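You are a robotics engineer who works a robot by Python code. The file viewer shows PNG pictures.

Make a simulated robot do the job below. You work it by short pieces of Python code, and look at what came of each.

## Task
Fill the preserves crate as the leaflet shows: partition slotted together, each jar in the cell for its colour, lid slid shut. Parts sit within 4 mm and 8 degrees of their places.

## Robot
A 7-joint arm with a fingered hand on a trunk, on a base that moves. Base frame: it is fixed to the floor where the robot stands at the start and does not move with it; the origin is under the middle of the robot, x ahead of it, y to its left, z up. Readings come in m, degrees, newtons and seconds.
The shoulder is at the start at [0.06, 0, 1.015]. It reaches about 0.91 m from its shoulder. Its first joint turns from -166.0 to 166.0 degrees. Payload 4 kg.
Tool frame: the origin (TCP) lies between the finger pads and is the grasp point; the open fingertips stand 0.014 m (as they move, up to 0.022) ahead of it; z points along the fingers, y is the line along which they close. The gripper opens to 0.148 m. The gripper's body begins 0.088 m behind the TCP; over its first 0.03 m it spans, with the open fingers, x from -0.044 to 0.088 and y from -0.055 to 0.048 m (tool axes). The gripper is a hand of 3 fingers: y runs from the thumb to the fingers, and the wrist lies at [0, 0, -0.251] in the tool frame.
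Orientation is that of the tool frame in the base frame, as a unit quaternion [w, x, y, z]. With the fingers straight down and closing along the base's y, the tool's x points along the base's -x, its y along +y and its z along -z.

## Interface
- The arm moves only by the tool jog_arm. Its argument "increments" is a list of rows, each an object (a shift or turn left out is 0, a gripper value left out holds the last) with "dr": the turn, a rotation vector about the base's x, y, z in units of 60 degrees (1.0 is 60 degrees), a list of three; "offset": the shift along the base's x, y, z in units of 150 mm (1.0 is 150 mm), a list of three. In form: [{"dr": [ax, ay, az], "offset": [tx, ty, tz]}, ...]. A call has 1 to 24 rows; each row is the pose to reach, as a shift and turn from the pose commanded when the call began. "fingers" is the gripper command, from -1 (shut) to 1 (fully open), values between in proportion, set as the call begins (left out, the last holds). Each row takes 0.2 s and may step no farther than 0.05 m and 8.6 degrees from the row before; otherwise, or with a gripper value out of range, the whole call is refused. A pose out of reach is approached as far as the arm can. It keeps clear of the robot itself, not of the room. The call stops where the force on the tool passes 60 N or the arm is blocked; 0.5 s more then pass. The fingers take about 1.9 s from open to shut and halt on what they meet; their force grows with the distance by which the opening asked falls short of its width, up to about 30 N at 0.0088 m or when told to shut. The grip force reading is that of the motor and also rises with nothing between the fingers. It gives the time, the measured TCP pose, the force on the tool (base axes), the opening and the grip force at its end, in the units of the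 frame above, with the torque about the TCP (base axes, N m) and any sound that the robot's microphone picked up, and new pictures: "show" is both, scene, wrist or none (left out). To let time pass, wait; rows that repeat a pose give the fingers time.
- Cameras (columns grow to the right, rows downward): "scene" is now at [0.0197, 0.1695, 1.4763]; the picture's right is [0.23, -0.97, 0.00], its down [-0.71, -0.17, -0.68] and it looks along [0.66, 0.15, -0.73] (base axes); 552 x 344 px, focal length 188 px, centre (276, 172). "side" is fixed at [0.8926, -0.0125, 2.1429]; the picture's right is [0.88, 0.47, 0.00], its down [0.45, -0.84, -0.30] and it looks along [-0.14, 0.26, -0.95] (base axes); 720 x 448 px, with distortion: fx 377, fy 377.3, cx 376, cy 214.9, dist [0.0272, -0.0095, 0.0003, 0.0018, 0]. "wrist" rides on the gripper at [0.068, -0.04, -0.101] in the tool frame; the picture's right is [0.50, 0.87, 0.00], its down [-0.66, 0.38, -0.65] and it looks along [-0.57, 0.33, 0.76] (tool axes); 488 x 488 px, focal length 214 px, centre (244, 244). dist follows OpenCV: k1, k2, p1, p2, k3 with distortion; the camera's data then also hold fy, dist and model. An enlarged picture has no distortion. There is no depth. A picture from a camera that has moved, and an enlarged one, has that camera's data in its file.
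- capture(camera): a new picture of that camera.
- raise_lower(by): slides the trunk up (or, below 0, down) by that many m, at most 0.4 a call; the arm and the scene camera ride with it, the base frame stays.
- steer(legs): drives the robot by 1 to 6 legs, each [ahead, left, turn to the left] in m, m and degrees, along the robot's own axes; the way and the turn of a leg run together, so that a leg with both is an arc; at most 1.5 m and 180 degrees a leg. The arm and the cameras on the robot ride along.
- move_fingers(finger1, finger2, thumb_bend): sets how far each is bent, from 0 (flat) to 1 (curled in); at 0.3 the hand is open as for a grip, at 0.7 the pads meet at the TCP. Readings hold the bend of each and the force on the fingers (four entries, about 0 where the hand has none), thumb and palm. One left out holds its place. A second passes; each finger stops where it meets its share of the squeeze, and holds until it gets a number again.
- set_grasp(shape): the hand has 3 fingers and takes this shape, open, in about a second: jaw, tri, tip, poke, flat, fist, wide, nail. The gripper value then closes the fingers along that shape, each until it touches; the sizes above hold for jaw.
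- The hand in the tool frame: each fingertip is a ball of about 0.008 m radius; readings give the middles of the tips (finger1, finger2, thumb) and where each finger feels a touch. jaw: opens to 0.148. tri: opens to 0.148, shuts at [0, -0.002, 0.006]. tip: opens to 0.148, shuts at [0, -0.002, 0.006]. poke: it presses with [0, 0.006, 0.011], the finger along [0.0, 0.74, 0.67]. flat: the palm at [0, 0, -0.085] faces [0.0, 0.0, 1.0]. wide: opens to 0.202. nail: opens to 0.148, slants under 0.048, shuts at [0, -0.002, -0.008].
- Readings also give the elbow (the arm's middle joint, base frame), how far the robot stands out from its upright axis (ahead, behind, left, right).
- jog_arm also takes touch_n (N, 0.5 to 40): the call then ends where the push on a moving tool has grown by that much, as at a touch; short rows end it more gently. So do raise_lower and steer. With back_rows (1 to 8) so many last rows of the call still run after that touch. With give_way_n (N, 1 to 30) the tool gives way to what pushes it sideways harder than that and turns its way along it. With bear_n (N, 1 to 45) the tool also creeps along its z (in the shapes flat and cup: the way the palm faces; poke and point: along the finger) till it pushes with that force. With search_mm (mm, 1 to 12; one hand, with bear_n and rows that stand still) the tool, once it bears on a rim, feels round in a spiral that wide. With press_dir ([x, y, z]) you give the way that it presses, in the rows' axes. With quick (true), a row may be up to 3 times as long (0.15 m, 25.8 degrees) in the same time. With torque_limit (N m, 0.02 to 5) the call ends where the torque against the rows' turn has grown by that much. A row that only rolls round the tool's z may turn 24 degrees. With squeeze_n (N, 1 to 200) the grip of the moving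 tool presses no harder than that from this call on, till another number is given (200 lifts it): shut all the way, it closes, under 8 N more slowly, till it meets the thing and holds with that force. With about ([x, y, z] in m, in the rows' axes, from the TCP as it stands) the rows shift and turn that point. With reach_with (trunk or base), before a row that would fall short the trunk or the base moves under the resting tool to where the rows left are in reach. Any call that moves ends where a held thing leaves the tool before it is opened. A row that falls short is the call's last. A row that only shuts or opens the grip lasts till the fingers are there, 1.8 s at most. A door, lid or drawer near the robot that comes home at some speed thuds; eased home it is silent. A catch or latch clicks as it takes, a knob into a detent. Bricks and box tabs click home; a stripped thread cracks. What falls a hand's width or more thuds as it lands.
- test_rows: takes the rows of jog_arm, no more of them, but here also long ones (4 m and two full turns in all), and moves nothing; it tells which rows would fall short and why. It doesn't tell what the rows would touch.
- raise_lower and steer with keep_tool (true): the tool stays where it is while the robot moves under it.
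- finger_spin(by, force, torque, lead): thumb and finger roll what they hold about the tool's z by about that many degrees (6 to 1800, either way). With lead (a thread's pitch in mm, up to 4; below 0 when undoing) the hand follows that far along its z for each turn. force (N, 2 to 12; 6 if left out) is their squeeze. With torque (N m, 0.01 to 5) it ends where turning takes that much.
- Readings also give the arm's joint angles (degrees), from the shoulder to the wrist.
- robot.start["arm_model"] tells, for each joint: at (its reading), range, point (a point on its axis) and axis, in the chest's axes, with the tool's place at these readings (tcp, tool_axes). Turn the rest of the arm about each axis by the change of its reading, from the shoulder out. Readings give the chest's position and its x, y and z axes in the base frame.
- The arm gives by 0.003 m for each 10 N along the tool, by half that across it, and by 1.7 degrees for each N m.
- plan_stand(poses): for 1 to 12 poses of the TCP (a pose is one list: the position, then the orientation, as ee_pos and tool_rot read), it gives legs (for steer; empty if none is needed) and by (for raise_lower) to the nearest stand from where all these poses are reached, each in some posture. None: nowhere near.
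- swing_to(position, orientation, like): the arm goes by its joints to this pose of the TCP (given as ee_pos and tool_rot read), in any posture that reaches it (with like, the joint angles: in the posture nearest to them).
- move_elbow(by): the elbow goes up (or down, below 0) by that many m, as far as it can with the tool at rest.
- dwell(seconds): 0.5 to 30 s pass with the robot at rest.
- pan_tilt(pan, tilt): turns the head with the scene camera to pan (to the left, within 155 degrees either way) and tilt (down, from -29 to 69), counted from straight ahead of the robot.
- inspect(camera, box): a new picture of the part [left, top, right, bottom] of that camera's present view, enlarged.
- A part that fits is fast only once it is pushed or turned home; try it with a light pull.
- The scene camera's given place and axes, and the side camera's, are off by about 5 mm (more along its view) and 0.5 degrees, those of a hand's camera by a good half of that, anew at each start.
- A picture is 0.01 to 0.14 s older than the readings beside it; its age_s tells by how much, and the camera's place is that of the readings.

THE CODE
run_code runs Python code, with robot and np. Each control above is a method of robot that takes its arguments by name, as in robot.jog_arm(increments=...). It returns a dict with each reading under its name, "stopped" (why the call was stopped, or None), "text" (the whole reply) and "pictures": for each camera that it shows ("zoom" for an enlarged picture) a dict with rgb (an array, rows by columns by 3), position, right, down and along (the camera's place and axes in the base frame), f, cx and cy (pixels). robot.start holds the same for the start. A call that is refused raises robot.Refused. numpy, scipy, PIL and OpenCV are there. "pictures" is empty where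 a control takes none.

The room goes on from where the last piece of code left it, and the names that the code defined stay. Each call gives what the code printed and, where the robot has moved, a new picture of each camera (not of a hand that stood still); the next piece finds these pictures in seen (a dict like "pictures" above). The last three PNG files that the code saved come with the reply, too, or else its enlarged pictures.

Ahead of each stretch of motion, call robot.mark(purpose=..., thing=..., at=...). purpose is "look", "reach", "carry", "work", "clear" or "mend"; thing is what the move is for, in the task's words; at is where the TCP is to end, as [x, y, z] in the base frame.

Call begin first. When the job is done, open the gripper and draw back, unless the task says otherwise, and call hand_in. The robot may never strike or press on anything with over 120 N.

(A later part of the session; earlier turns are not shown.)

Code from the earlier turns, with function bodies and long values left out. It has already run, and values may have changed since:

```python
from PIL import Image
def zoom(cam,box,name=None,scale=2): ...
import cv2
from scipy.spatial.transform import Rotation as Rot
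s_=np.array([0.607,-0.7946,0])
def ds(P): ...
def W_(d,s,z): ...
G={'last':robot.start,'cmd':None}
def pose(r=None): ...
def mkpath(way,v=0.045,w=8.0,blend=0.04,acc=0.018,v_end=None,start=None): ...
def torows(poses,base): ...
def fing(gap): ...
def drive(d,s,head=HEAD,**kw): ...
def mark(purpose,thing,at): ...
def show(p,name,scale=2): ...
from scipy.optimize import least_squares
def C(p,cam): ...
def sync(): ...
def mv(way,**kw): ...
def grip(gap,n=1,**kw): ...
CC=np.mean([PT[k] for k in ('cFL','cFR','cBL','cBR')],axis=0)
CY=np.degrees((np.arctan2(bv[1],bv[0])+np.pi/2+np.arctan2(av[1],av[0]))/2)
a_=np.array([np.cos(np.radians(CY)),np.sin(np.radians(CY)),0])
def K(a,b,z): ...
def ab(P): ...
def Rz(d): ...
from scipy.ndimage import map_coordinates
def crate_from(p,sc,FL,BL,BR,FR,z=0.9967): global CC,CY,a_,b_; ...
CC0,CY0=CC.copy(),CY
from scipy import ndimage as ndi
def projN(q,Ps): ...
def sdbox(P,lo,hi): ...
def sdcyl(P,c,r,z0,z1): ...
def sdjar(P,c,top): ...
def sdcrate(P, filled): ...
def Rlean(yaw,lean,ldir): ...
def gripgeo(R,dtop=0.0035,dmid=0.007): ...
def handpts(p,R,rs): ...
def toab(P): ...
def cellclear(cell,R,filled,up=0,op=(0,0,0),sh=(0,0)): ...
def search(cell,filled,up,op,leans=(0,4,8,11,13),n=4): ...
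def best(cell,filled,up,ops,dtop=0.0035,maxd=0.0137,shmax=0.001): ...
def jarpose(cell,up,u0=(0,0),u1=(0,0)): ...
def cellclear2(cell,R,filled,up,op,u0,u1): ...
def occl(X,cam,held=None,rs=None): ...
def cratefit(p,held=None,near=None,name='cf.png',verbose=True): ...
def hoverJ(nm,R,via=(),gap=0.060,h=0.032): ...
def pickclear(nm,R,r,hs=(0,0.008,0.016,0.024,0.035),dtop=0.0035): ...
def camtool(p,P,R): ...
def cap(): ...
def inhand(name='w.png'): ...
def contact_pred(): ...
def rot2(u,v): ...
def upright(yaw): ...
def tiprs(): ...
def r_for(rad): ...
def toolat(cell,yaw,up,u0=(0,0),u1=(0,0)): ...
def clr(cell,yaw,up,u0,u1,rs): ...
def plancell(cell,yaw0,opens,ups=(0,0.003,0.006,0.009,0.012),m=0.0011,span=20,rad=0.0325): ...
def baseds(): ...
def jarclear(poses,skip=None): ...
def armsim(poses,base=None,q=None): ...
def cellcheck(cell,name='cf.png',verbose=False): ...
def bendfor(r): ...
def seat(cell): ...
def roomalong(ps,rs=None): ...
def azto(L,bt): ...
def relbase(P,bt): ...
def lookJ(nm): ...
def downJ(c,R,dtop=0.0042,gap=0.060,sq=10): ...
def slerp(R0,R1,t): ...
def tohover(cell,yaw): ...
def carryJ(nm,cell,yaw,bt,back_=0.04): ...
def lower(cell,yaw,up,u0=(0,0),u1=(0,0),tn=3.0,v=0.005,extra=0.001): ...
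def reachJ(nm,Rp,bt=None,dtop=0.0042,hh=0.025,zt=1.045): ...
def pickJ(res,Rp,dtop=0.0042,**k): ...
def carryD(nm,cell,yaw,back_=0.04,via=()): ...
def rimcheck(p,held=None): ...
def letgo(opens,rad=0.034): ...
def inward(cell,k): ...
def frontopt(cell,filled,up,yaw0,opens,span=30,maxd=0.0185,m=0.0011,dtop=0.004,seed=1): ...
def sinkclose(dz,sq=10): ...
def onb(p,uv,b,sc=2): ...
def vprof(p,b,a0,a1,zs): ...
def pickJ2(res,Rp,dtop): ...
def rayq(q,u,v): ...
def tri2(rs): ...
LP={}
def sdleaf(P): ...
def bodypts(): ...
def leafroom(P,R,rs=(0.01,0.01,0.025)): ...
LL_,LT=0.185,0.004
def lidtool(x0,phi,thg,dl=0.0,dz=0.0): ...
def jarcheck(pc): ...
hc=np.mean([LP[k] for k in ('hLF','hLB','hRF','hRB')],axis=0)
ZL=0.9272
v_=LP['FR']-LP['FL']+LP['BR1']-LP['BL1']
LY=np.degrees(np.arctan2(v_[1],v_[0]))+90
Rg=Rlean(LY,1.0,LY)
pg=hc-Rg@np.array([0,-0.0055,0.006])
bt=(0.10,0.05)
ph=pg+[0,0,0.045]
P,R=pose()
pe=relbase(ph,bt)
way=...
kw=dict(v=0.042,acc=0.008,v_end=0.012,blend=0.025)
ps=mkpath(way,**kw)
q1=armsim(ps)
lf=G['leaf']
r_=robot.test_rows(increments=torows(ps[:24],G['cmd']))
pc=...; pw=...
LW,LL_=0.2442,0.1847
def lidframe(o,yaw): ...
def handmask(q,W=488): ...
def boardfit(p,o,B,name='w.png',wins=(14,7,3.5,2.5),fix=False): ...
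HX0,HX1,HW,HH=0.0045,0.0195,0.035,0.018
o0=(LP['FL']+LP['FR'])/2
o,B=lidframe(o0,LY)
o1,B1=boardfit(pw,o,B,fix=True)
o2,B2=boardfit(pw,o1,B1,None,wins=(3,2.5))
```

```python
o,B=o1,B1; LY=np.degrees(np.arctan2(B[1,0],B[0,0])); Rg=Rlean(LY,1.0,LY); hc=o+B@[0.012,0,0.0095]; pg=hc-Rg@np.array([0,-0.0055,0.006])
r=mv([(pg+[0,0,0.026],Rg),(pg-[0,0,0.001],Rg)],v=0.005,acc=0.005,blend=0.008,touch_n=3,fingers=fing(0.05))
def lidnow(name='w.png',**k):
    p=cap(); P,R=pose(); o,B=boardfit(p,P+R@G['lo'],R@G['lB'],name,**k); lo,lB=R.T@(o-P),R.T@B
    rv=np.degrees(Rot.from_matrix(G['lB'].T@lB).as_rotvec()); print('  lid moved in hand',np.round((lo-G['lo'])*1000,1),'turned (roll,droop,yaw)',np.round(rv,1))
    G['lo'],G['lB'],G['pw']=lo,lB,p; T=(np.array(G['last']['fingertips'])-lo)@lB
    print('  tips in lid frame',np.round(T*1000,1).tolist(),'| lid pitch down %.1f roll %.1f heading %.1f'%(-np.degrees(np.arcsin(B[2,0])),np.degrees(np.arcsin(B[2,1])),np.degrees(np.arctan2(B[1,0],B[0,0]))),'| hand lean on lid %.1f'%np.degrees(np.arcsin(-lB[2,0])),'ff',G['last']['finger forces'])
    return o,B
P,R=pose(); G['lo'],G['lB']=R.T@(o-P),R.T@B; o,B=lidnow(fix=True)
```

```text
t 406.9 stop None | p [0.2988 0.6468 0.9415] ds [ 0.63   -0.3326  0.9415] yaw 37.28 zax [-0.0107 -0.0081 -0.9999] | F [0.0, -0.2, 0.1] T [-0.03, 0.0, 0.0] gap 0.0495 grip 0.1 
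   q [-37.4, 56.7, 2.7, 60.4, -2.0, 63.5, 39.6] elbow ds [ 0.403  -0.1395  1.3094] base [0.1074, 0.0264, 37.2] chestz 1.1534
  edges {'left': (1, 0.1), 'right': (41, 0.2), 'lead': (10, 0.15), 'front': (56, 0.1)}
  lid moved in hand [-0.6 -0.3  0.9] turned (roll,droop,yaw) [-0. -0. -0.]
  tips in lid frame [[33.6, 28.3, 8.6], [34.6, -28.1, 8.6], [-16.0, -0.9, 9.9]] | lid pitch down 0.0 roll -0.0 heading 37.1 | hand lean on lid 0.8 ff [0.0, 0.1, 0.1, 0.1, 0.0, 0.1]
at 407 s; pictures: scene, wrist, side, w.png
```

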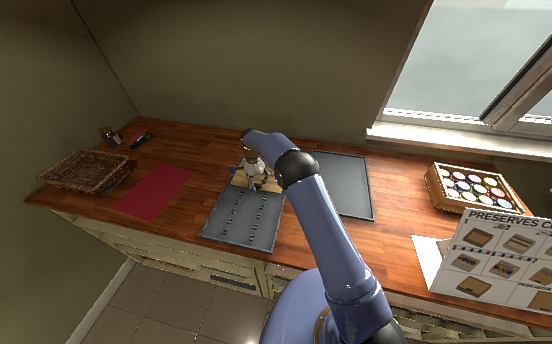

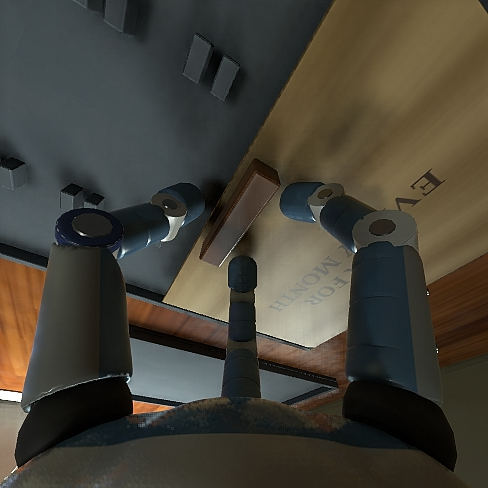

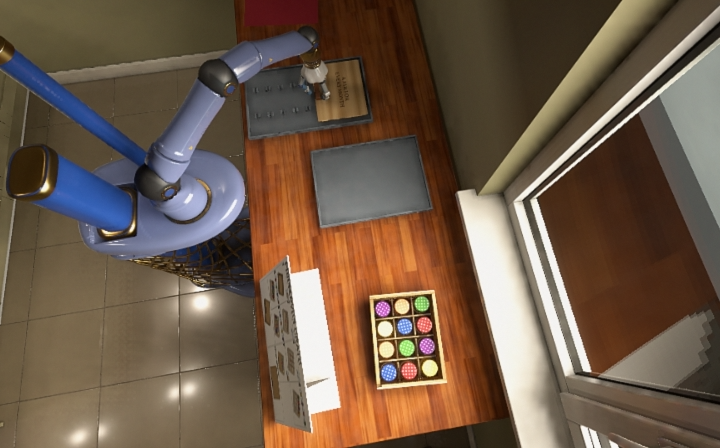

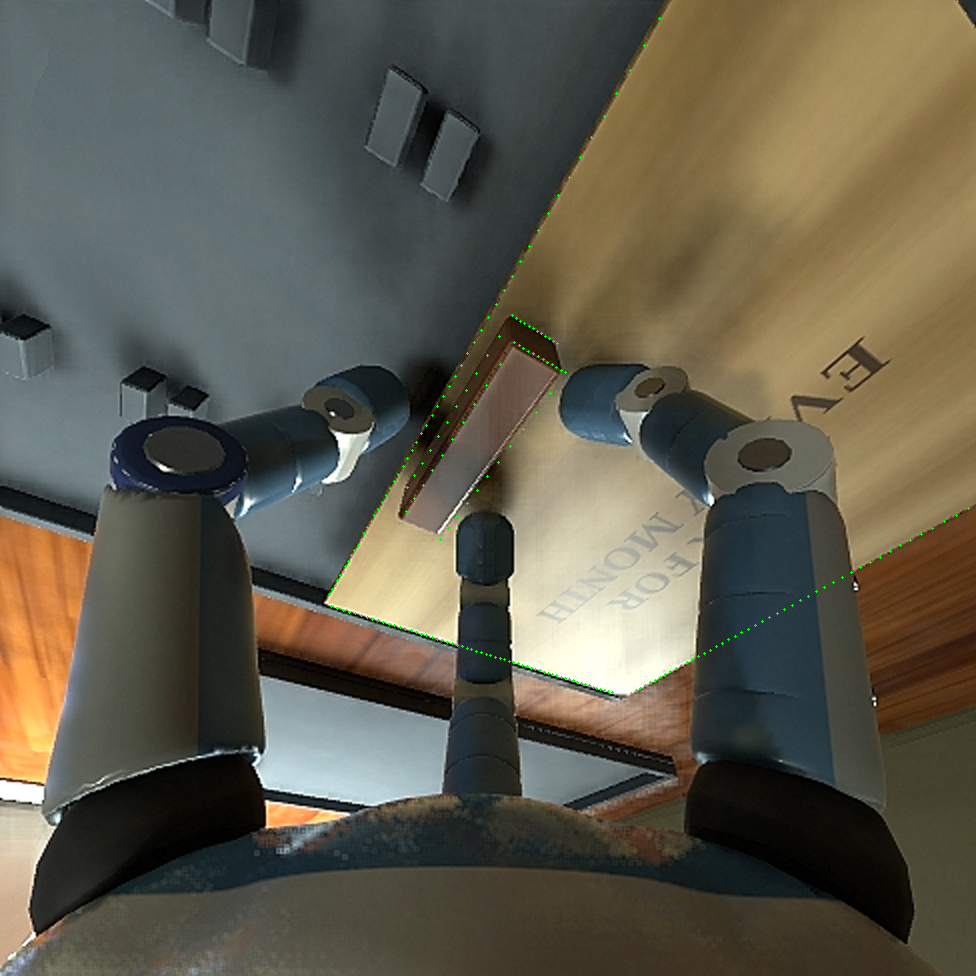

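```python
r=grip(0,5,squeeze_n=28); print(r['touch']); o,B=lidnow()
```

```text
t 409.2 stop None | p [0.2989 0.6468 0.9412] ds [ 0.6301 -0.3325  0.9412] yaw 37.28 zax [-0.0116 -0.0054 -0.9999] | F [-1.3, 1.3, -0.1] T [0.02, 0.02, -0.03] gap 0.0222 grip 28.3 
   q [-37.4, 56.7, 2.7, 60.4, -2.0, 63.4, 39.6] elbow ds [ 0.403  -0.1395  1.3094] base [0.1074, 0.0264, 37.2] chestz 1.1534
   tips [[0.0051, 0.007, 0.0021], [-0.006, 0.0072, 0.0007], [-0.0007, -0.0197, 0.0045]] ff [25.1, 0.1, 0.0, 0.1, 26.9, 0.0]
[[0.0033, 0.0032, 0.0032], None, [0.0001, -0.0136, 0.0037]]
  edges {'left': (2, 0.13), 'right': (39, 0.07), 'lead': (10, 0.24), 'front': (40, 0.06)}
  lid moved in hand [-1.3  0.  -1.2] turned (roll,droop,yaw) [-0.3  0.3  0. ]
  tips in lid frame [[24.0, 5.8, 11.9], [24.2, -5.3, 13.2], [-2.7, -0.1, 9.7]] | lid pitch down 0.2 roll -0.2 heading 37.1 | hand lean on lid 0.5 ff [25.1, 0.1, 0.0, 0.1, 26.9, 0.0]
at 409 s; pictures: scene, wrist, side, w.png
```

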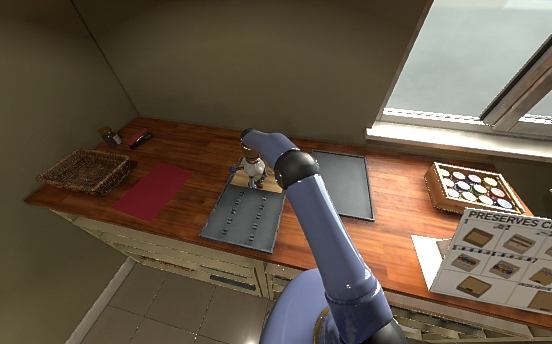

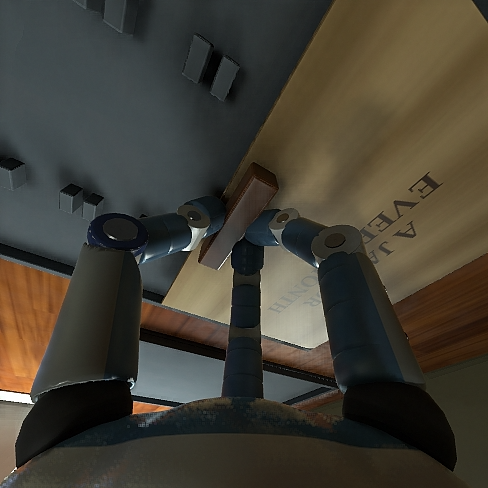

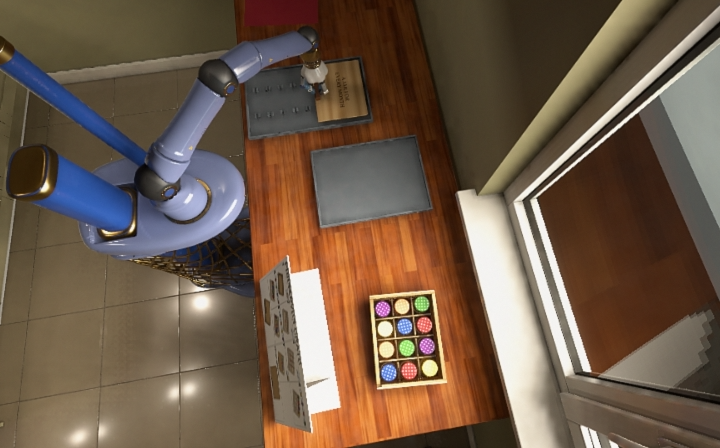

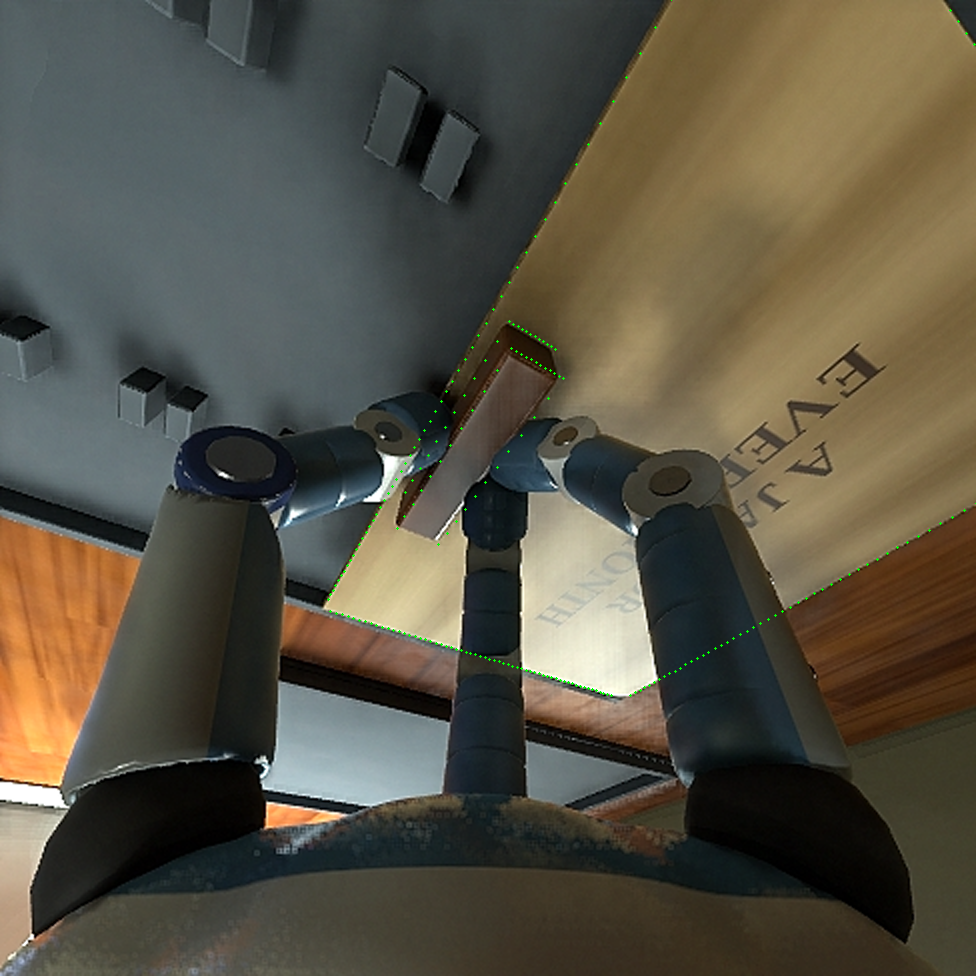

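```python
P,R=pose(); mark('carry','lid',lidtool(0.0,22,0)[0])
r=mv([(P+[0,0,0.035],R)],v=0.008,acc=0.004); print(r['fingertips'],r['touch']); o,B=lidnow(wins=(25,14,7,3.5,2.5))
```

```text
t 410.8 stop None | p [0.2992 0.6473 0.9765] ds [ 0.6307 -0.3327  0.9765] yaw 37.38 zax [-0.0152 -0.0081 -0.9999] | F [-0.4, 0.1, 0.0] T [-0.01, 0.09, -0.03] gap 0.0221 grip 28.0 
   q [-37.3, 54.0, 2.8, 59.3, -1.8, 67.4, 39.5] elbow ds [ 0.393  -0.1318  1.3224] base [0.1074, 0.0264, 37.2] chestz 1.1534
[[0.0051, 0.007, 0.0021], [-0.0058, 0.0076, 0.0011], [0.0003, -0.0179, 0.004]] [[0.0022, 0.0052, 0.002], None, [0.0004, -0.0138, 0.0043]]
  edges {'left': (2, 0.0), 'right': (38, 0.02), 'lead': (11, 0.01), 'front': (38, 0.16)}
  lid moved in hand [ 0.1  0.2 -0.3] turned (roll,droop,yaw) [-0.1  1.  -0.1]
  tips in lid frame [[23.6, 5.7, 12.0], [24.2, -5.2, 12.9], [-1.3, 0.8, 9.9]] | lid pitch down 1.4 roll -0.3 heading 37.1 | hand lean on lid -0.5 ff [24.2, 0.0, 0.0, 0.0, 25.3, 0.1]
at 411 s; pictures: scene, wrist, side, w.png
```

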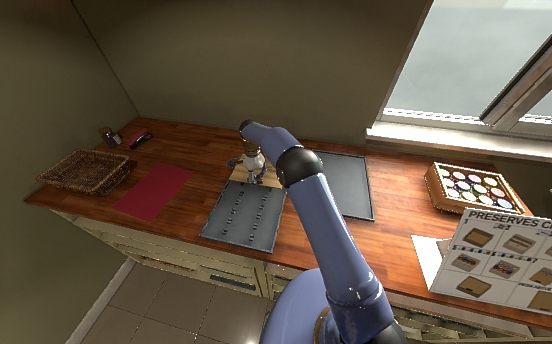

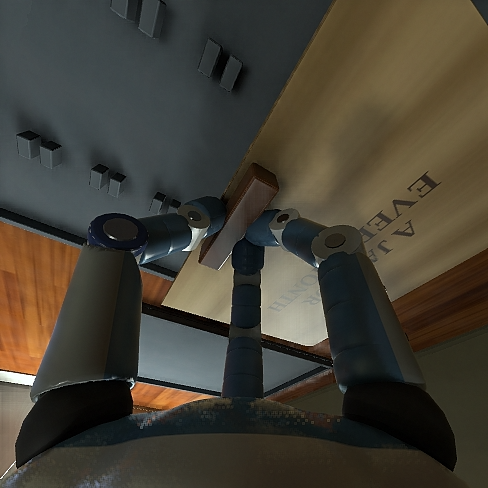

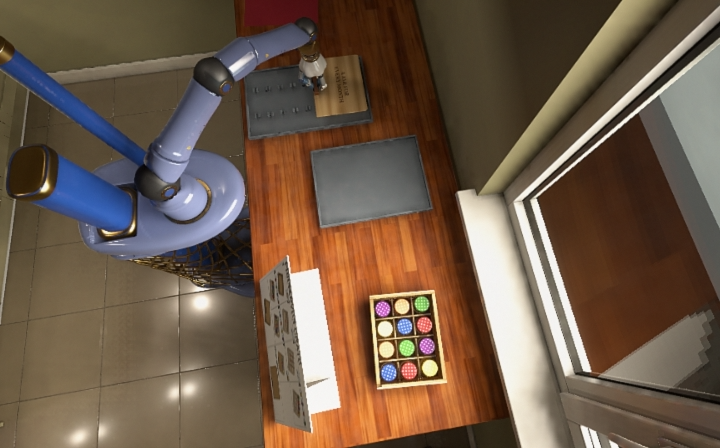

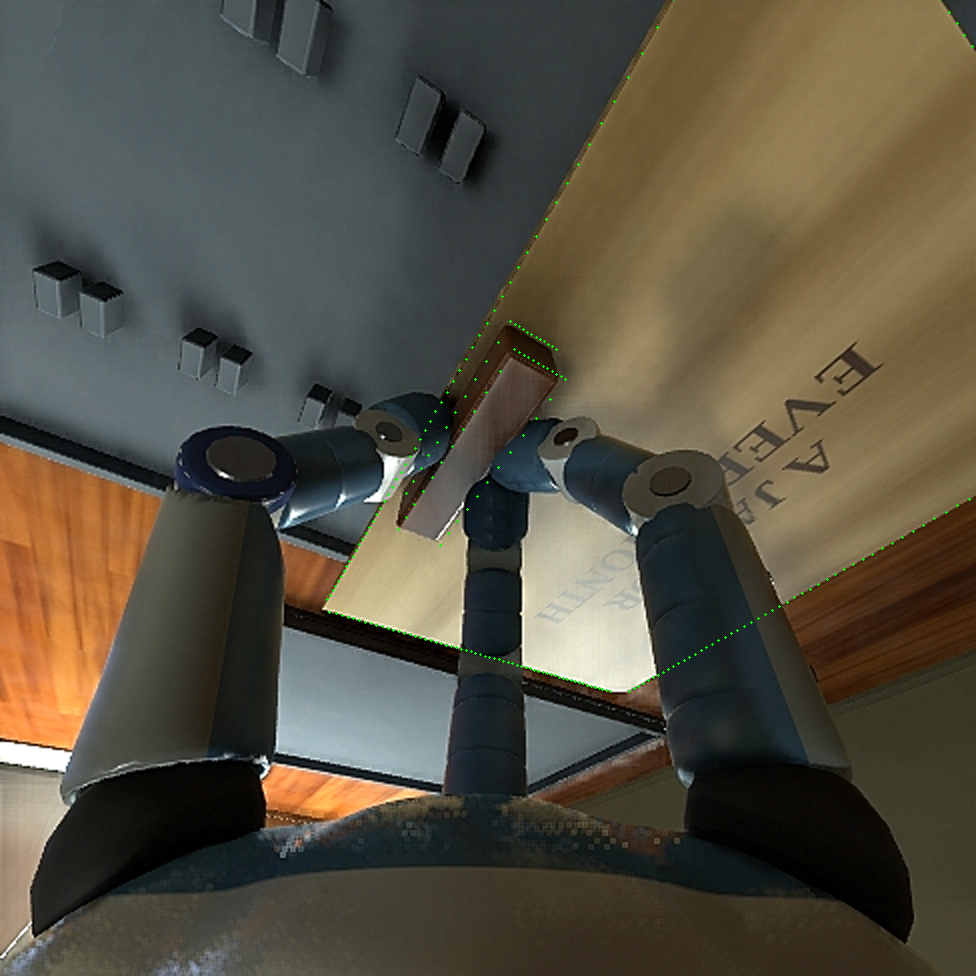

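```python
ZLEDGE=0.983
def lidat(x0,phi,dz=0.0,db=0.0,dyaw=0.0):
    f=np.radians(phi); ah=Rz(dyaw)@a_; ex=np.cos(f)*ah-np.sin(f)*np.array([0,0,1.]); ey=np.cross([0,0,1.],ah); B=np.c_[ex,ey,np.cross(ex,ey)]
    return K(-0.084+x0,db,ZLEDGE+dz)-B@[LL_,0,-LT],B
def tool4(o,B): R=B@G['lB'].T; return o-R@G['lo'],R
def lidpts(P,R):
    g=np.array([[x,y,z] for x in np.linspace(0,LL_,9) for y in np.linspace(-LW/2,LW/2,13) for z in (0,-LT)]); return (g@G['lB'].T+G['lo'])@R.T+P
SEQ=[(-.009,25),(0,25),(.006,21),(.011,14),(.017,8),(.028,4),(.05,1.5),(.09,0.4),(.1722,0)]
for x0,ph_ in [(-.009,28)]+SEQ:
    P,R=tool4(*lidat(x0,ph_)); lr=leafroom(P,R,(0.009,0.009,0.02)); print(x0,ph_,ds(P),{k:round(v*1000) for k,v in lr.items()},'lid %.0f'%(sdleaf(lidpts(P,R)).min()*1000))
for s in (0.34,0.40,0.46): armsim([tool4(*lidat(0.05,22,0.05))]+[tool4(*lidat(*x)) for x in SEQ],base=(0.10,s),q=[20,40,0,80,0,80,-10])
```

```text
-0.009 28 [0.5528 0.5603 1.0778] {'body': 32, 'cam': 41, 'flange': 85, 'fingers': 15, 'wrist': 155} lid 49
-0.009 25 [0.548  0.5599 1.0704] {'body': 21, 'cam': 29, 'flange': 71, 'fingers': 12, 'wrist': 142} lid 50
0 25 [0.557  0.5606 1.0704] {'body': 30, 'cam': 37, 'flange': 79, 'fingers': 20, 'wrist': 148} lid 57
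0.006 21 [0.5573 0.5606 1.0601] {'body': 25, 'cam': 30, 'flange': 66, 'fingers': 22, 'wrist': 134} lid 64
0.011 14 [0.554  0.5604 1.0412] {'body': 16, 'cam': 20, 'flange': 39, 'fingers': 18, 'wrist': 105} lid 73
0.017 8 [0.5548 0.5604 1.0242] {'body': 7, 'cam': 15, 'flange': 21, 'fingers': 20, 'wrist': 80} lid 84
0.028 4 [0.5633 0.5611 1.0127] {'body': 12, 'cam': 22, 'flange': 21, 'fingers': 29, 'wrist': 67} lid 98
0.05 1.5 [0.5841 0.5628 1.0054] {'body': 29, 'cam': 40, 'flange': 35, 'fingers': 48, 'wrist': 68} lid 121
0.09 0.4 [0.6235 0.5659 1.0022] {'body': 63, 'cam': 75, 'flange': 72, 'fingers': 82, 'wrist': 90} lid 157
0.1722 0 [0.7054 0.5723 1.001 ] {'body': 140, 'cam': 149, 'flange': 152, 'fingers': 154, 'wrist': 158} lid 228
arm axis to leaflet edge 0.115, stretch 0.614, err 0.0 q [ 24.  50.   1.  64.   0.  67. -19.]
arm axis to leaflet edge 0.115, stretch 0.593, err 0.0 q [ 18.  45.   1.  71.  -0.  63. -13.]
arm axis to leaflet edge 0.115, stretch 0.579, err 0.0 q [13. 43.  2. 76. -1. 61. -7.]
at 411 s; pictures: none, as the robot has not moved
```

```python
P,R=pose(); o,B=P+R@G['lo'],R@G['lB']
X=o+B@[0,LW/2-0.02,0]; cs=robot.capture(camera='scene')['pictures']['scene']; u=projN(C(cs,'scene'),X)
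pt=zoom('scene',[int(u[0]-14),int(u[1]-9),int(u[0]+14),int(u[1]+9)],'t.png',2); q=C(pt,'scene')
g=np.asarray(pt['rgb']).astype(float)[...,1]; zs=np.arange(-0.009,0.004,0.00025); S=np.array([[o+B@[0,y,z] for y in np.linspace(LW/2-.04,LW/2-.005,20)] for z in zs]); uv=projN(q,S)-.5
print(' '.join('%.2f:%d'%(z*1000,v) for z,v in zip(zs,map_coordinates(g,[uv[...,1],uv[...,0]],order=1).mean(1))))
bt=(0.10,0.39); Pc,Rc=tool4(*lidat(0.045,23,0.05)); sync(); pe=relbase(Pc,bt)
way=[(P+[0,0,0.06]+0.02*s_,R),(pe,Rc)]; kw=dict(v=0.035,w=5,acc=0.007,v_end=0.008,blend=0.05)
ps=mkpath(way,**kw); print(len(ps),'lid lowest',[round(lidpts(*x)[:,2].min(),3) for x in ps][::3],'lid to leaflet',round(min(sdleaf(lidpts(*x)).min() for x in ps),3)); armsim(ps)
print('hand to leaflet while driving',round(min(min(leafroom(pe+k*s_,Rc).values()) for k in np.linspace(0,0.36,19)),3))
r_=robot.test_rows(increments=torows(ps[:24],G['cmd'])); print(r_['text'].split('\n')[0][:200])
if 'every row' in r_['text']:
    r=mv(way,**kw); o,B=lidnow()
```

```text
-9.00:28 -8.75:28 -8.50:28 -8.25:28 -8.00:28 -7.75:28 -7.50:28 -7.25:28 -7.00:28 -6.75:28 -6.50:28 -6.25:28 -6.00:28 -5.75:27 -5.50:27 -5.25:27 -5.00:29 -4.75:32 -4.50:36 -4.25:42 -4.00:48 -3.75:54 -3.50:59 -3.25:63 -3.00:65 -2.75:65 -2.50:64 -2.25:63 -2.00:62 -1.75:61 -1.50:61 -1.25:62 -1.00:63 -0.75:65 -0.50:68 -0.25:71 0.00:74 0.25:77 0.50:80 0.75:82 1.00:83 1.25:83 1.50:83 1.75:83 2.00:82 2.25:81 2.50:81 2.75:80 3.00:80 3.25:79 3.50:79 3.75:79
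21 lid lowest [np.float64(0.96), np.float64(1.01), np.float64(1.017), np.float64(1.021), np.float64(1.024), np.float64(1.028), np.float64(1.032)] lid to leaflet 0.085
arm axis to leaflet edge 0.262, stretch 0.610, err 0.0 q [ 15.  40.  -7.  65.  -2.  98. -17.]
hand to leaflet while driving 0.045
every row is in reach
t 415.5 stop None | p [0.6121 0.1892 1.1174] ds [0.6012 0.2212 1.1174] yaw 32.79 zax [-0.3233 -0.2034 -0.9242] | F [-0.1, 0.5, -1.2] T [-0.03, 0.03, 0.0] gap 0.0221 grip 28.3 
   q [15.2, 39.8, -6.6, 64.0, -1.7, 98.0, -16.5] elbow ds [0.3946 0.1152 1.3897] base [0.1074, 0.0264, 37.2] chestz 1.1535
  edges {'left': (3, 0.08), 'right': (37, 0.2), 'lead': (11, 0.06), 'front': (35, 0.25)}
  lid moved in hand [-0.1 -0.4 -0.4] turned (roll,droop,yaw) [ 0.2  0.3 -0.5]
  tips in lid frame [[24.9, 6.3, 11.7], [24.4, -3.9, 12.9], [-1.0, 0.9, 9.5]] | lid pitch down 23.2 roll -0.3 heading 32.0 | hand lean on lid -0.8 ff [0.0, 0.0, 0.0, 0.1, 24.8, 0.1]
at 415 s; pictures: scene, wrist, side, t.png, w.png
```

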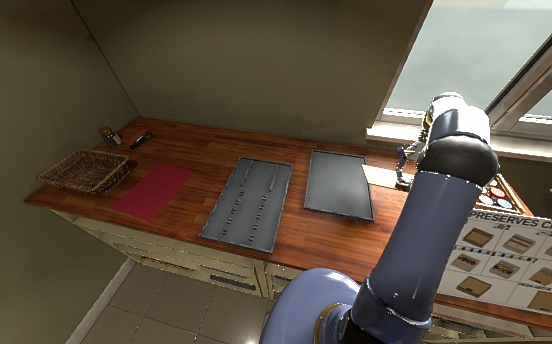

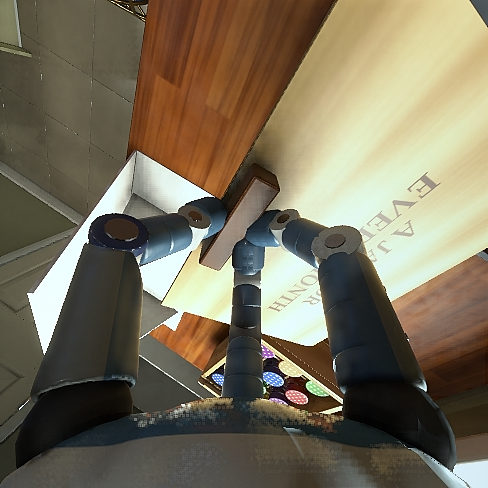

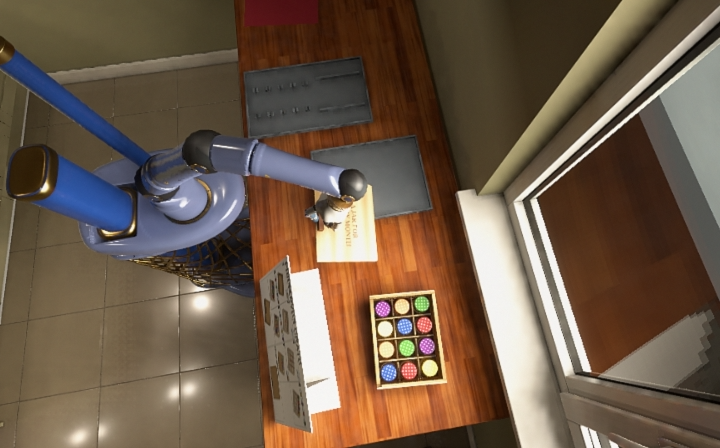

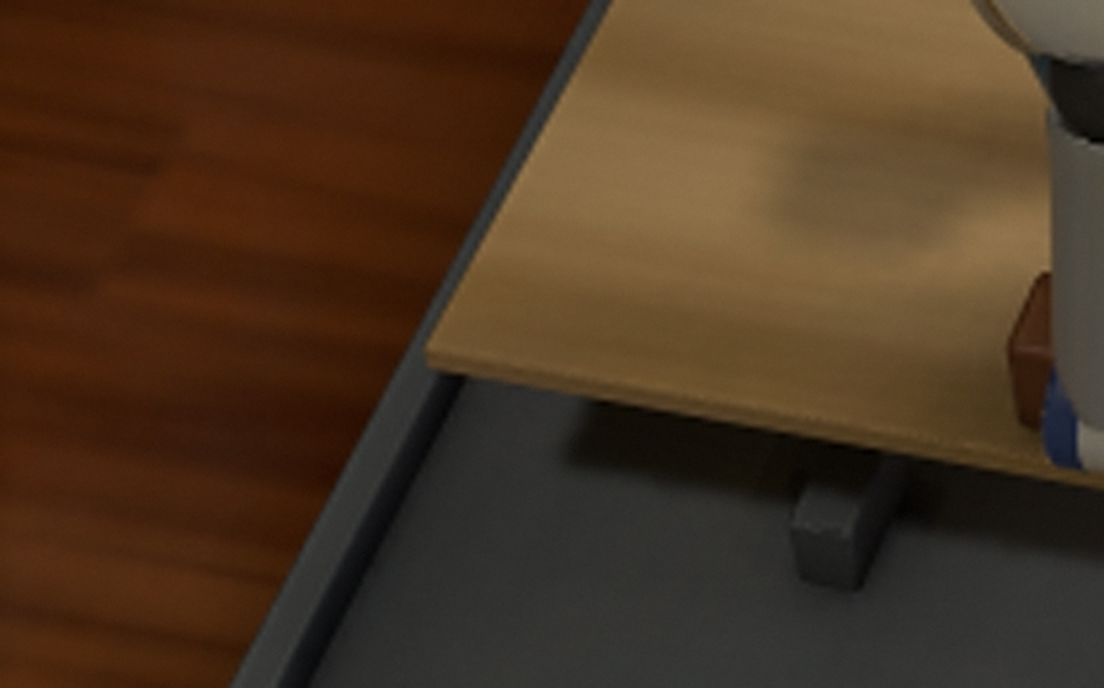

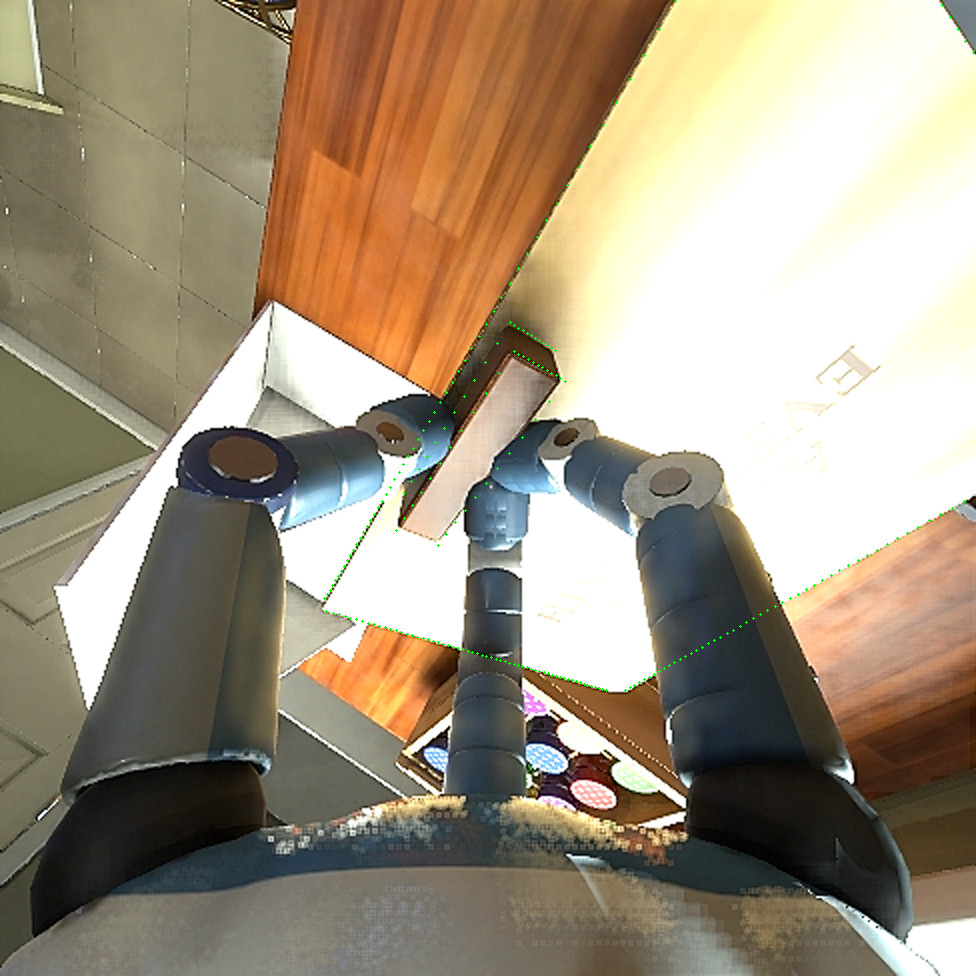

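```python
import inspect as _i
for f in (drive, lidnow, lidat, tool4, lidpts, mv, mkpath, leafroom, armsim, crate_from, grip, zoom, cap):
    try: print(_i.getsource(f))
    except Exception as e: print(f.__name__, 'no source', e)
print(pose())
print(G.keys())
```

```text
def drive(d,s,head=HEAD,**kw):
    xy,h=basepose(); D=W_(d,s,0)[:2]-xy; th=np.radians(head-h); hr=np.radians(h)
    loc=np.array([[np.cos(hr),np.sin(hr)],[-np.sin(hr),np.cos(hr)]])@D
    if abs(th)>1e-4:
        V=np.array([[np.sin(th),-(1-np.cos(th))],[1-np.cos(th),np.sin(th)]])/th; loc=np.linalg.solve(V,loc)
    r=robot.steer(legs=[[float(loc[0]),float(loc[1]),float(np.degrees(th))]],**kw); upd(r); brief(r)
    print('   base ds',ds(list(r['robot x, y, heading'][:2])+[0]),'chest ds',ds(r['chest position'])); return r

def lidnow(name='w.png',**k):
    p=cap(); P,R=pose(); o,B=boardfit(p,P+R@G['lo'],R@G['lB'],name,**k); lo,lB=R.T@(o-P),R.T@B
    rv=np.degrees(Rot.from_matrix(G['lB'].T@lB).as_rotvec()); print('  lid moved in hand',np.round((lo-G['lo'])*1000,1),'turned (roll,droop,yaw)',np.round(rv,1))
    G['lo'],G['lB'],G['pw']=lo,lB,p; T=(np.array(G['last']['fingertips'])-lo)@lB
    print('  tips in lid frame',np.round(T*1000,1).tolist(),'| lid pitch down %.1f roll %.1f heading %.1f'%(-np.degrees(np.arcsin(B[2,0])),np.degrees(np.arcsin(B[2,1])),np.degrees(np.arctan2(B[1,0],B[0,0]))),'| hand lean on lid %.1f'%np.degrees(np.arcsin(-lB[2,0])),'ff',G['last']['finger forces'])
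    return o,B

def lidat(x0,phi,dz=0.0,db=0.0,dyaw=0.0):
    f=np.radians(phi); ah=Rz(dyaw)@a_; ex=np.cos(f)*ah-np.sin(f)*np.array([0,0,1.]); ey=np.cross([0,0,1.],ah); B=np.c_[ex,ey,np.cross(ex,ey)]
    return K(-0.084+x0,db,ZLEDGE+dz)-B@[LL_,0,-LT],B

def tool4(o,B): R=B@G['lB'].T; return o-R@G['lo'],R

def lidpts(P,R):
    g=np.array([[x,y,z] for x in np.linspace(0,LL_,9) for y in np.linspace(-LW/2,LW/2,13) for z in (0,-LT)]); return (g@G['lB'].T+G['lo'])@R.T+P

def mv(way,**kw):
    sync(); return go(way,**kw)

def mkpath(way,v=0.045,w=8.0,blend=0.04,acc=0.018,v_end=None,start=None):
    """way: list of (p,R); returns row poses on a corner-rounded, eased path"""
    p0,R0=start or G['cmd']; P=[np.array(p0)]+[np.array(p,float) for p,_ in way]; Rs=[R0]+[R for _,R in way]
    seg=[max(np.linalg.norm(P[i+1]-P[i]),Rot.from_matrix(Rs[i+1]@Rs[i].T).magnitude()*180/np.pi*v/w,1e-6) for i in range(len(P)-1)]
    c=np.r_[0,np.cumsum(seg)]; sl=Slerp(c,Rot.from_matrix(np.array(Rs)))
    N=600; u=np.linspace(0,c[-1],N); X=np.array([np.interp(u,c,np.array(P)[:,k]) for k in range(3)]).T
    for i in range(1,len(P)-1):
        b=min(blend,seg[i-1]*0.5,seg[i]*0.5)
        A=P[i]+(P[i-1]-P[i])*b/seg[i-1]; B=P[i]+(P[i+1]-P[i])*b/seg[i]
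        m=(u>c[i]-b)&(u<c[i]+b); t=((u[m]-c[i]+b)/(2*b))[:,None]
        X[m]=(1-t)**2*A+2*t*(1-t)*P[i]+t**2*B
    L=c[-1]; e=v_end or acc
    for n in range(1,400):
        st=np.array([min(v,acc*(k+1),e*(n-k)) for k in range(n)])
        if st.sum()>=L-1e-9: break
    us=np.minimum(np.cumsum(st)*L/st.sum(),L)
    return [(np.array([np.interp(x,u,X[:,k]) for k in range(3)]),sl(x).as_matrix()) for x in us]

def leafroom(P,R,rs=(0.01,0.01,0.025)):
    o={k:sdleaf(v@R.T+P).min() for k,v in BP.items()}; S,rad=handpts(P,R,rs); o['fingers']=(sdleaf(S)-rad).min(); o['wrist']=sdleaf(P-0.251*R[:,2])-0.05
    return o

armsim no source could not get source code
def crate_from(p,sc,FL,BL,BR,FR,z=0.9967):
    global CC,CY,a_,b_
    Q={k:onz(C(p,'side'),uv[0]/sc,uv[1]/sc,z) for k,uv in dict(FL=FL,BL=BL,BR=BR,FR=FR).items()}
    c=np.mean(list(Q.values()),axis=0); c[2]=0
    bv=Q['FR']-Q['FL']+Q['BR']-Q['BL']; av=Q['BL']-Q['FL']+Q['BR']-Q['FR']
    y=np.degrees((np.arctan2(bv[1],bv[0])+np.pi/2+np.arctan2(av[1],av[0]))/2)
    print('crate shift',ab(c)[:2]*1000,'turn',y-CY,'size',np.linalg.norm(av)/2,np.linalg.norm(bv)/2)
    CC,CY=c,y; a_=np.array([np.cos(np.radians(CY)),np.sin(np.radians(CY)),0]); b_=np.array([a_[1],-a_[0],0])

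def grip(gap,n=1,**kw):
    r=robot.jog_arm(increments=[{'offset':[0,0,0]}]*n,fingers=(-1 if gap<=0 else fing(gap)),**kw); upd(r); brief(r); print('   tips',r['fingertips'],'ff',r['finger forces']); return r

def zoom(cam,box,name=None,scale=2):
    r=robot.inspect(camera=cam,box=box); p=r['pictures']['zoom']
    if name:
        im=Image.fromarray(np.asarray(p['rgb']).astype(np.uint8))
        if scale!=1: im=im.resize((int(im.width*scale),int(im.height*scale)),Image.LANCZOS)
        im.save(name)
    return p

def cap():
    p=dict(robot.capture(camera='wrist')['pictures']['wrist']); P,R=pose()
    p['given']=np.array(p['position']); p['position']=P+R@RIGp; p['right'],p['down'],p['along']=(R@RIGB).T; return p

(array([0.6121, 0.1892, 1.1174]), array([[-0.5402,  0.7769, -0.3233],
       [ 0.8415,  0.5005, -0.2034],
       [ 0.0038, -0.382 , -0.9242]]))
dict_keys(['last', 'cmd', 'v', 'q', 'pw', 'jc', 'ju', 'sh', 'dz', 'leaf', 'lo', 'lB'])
at 415 s; pictures: none, as the robot has not moved
```

```python
o,B=lidat(0.045,23,0.05); Pt,Rt=tool4(o,B)
print('target tool',ds(Pt),'now',ds(pose()[0]),'base',baseds())
mark('carry','lid',Pt)
r=drive(0.10,0.39)
o,B=lidnow()
P,R=pose(); print(ds(P),leafroom(P,R,(0.009,0.009,0.02)))
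for nm,q in dict(LL=[LL_,LW/2,-LT],LR=[LL_,-LW/2,-LT],FL=[0,LW/2,-LT],FR=[0,-LW/2,-LT]).items(): print(nm,np.round(ab(o+B@q),4))
zoom('side',[340,260,480,400],'s.png',1.7)
```

```text
target tool [0.5991 0.5636 1.1149] now [0.6012 0.2212 1.1174] base [0.1014 0.0442 0.    ]
t 418.1 stop None | p [ 0.8202 -0.0822  1.1162] ds [0.6018 0.5632 1.1162] yaw 33.34 zax [-0.3216 -0.2033 -0.9248] | F [0.0, -0.5, -1.4] T [-0.04, 0.05, 0.0] gap 0.0221 grip 27.8 
   q [15.2, 39.8, -6.6, 64.0, -1.7, 98.0, -16.4] elbow ds [0.3946 0.4594 1.3924] base [0.3159, -0.2507, 37.6] chestz 1.1526
   base ds [0.0988 0.391  0.    ] chest ds [0.1012 0.3936 1.1526]
  edges {'left': (3, 0.08), 'right': (37, 0.02), 'lead': (11, 0.66), 'front': (37, 0.06)}
  lid moved in hand [-1.4  0.4 -0.7] turned (roll,droop,yaw) [ 0.7 -0.3  0.5]
  tips in lid frame [[24.6, 7.6, 10.9], [24.1, -2.6, 12.1], [-1.3, 2.5, 8.8]] | lid pitch down 22.8 roll 0.7 heading 33.1 | hand lean on lid -0.5 ff [0.0, 0.1, 0.0, 0.1, 24.7, 0.1]
[0.6018 0.5632 1.1162] {'body': np.float64(0.08544411826738516), 'cam': np.float64(0.09372698347572908), 'flange': np.float64(0.13831686322026146), 'fingers': np.float64(0.047968073929386686), 'wrist': np.float64(0.20860457847866937)}
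LL [-0.0353 -0.1222  1.0368]
LR [-0.0356  0.122   1.0339]
FL [-0.2056 -0.1215  1.1084]
FR [-0.2058  0.1227  1.1055]
at 418 s; pictures: scene, wrist, side, w.png, s.png
```

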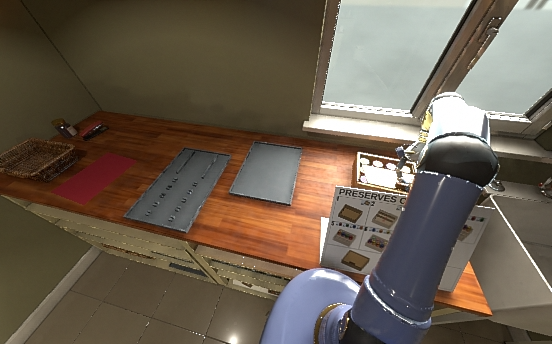

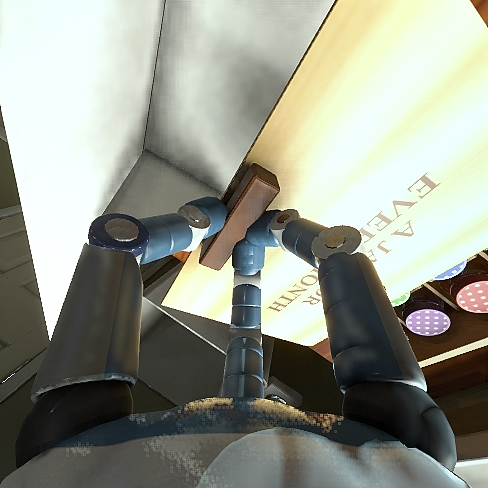

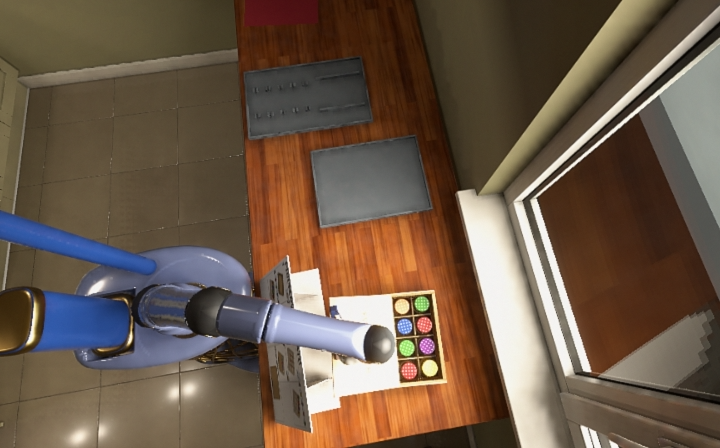

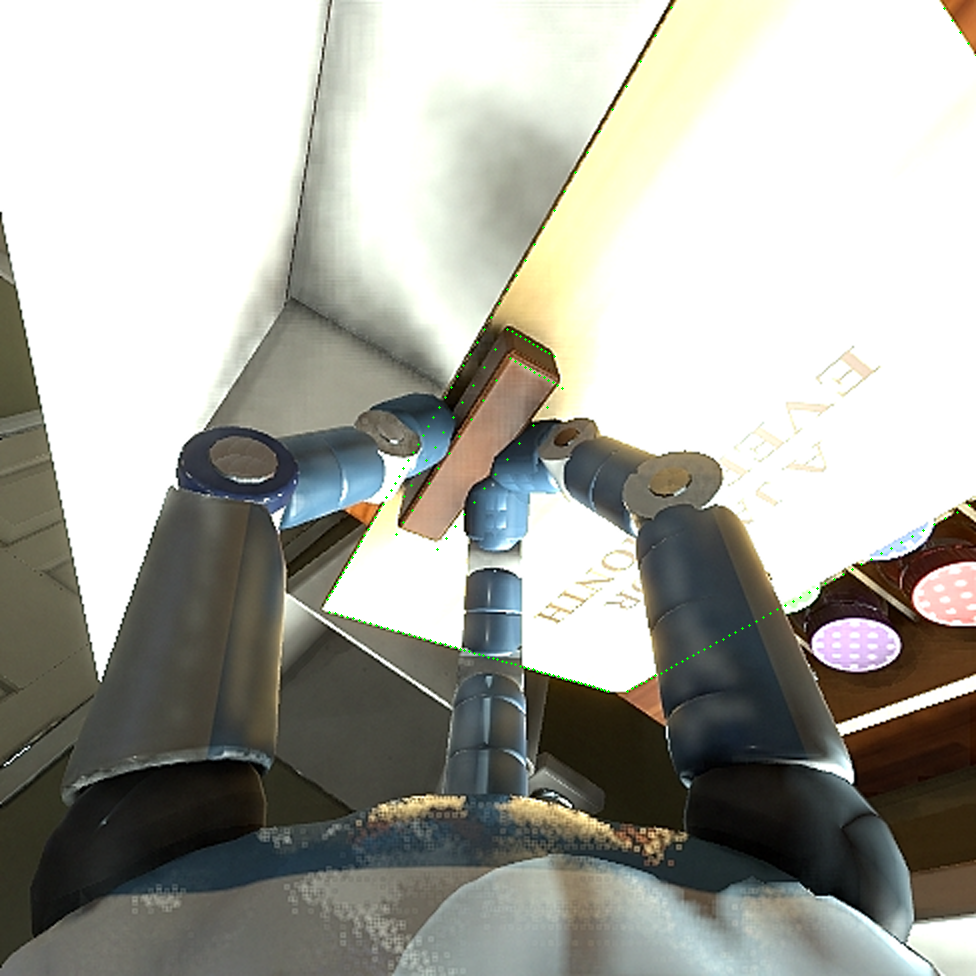

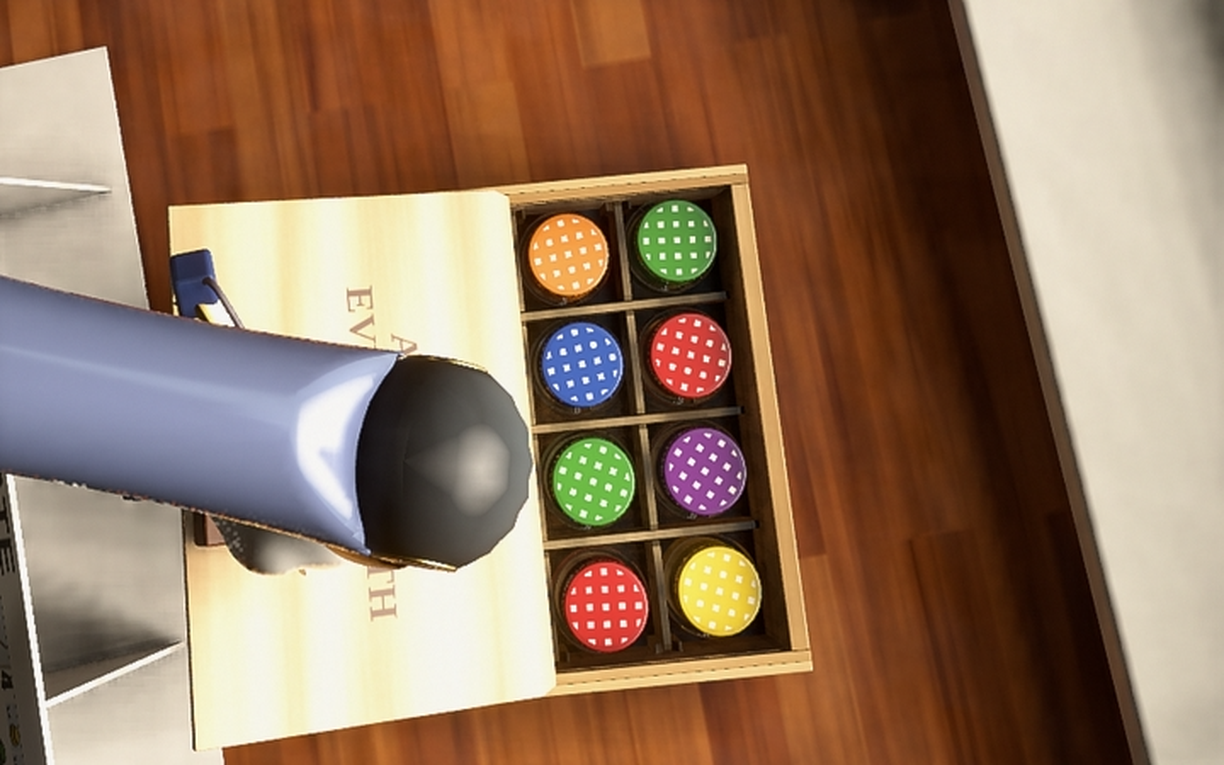

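```python
from PIL import ImageDraw
def lidoutline(o,B,z=0):
    q=[[0,LW/2],[LL_-0.008,LW/2],[LL_,LW/2-0.003],[LL_,-LW/2+0.003],[LL_-0.008,-LW/2],[0,-LW/2],[0,LW/2]]
    return np.array([o+B@[x,y,z] for x,y in q])
def ovl(box,name,sc=1.7,lid=None,cam='side'):
    p=zoom(cam,box); im=Image.fromarray(np.asarray(p['rgb']).astype(np.uint8)); im=im.resize((int(im.width*sc),int(im.height*sc)),Image.LANCZOS); d=ImageDraw.Draw(im); c=C(p,cam)
    def dots(Q,col,n=12):
        for i in range(len(Q)-1):
            m=max(2,int(np.linalg.norm(Q[i+1]-Q[i])/0.006))
            for t in np.linspace(0,1,m):
                uv=np.array(projN(c,np.array([Q[i]*(1-t)+Q[i+1]*t]))).reshape(-1)[:2]*sc; d.ellipse([uv[0]-1,uv[1]-1,uv[0]+1,uv[1]+1],fill=col)
    if lid is not None: dots(lidoutline(*lid),(0,0,255))
    A,Bb=0.1955/2,0.2555/2
    dots(np.array([K(a,b,0.9967) for a,b in [(-A,-Bb),(A,-Bb),(A,Bb),(-A,Bb)]]),(0,255,0))
    im.save(name); return p
ps=ovl([320,280,460,405],'s.png',1.9,(o,B))
```

```text
at 418 s; pictures: s.png
```

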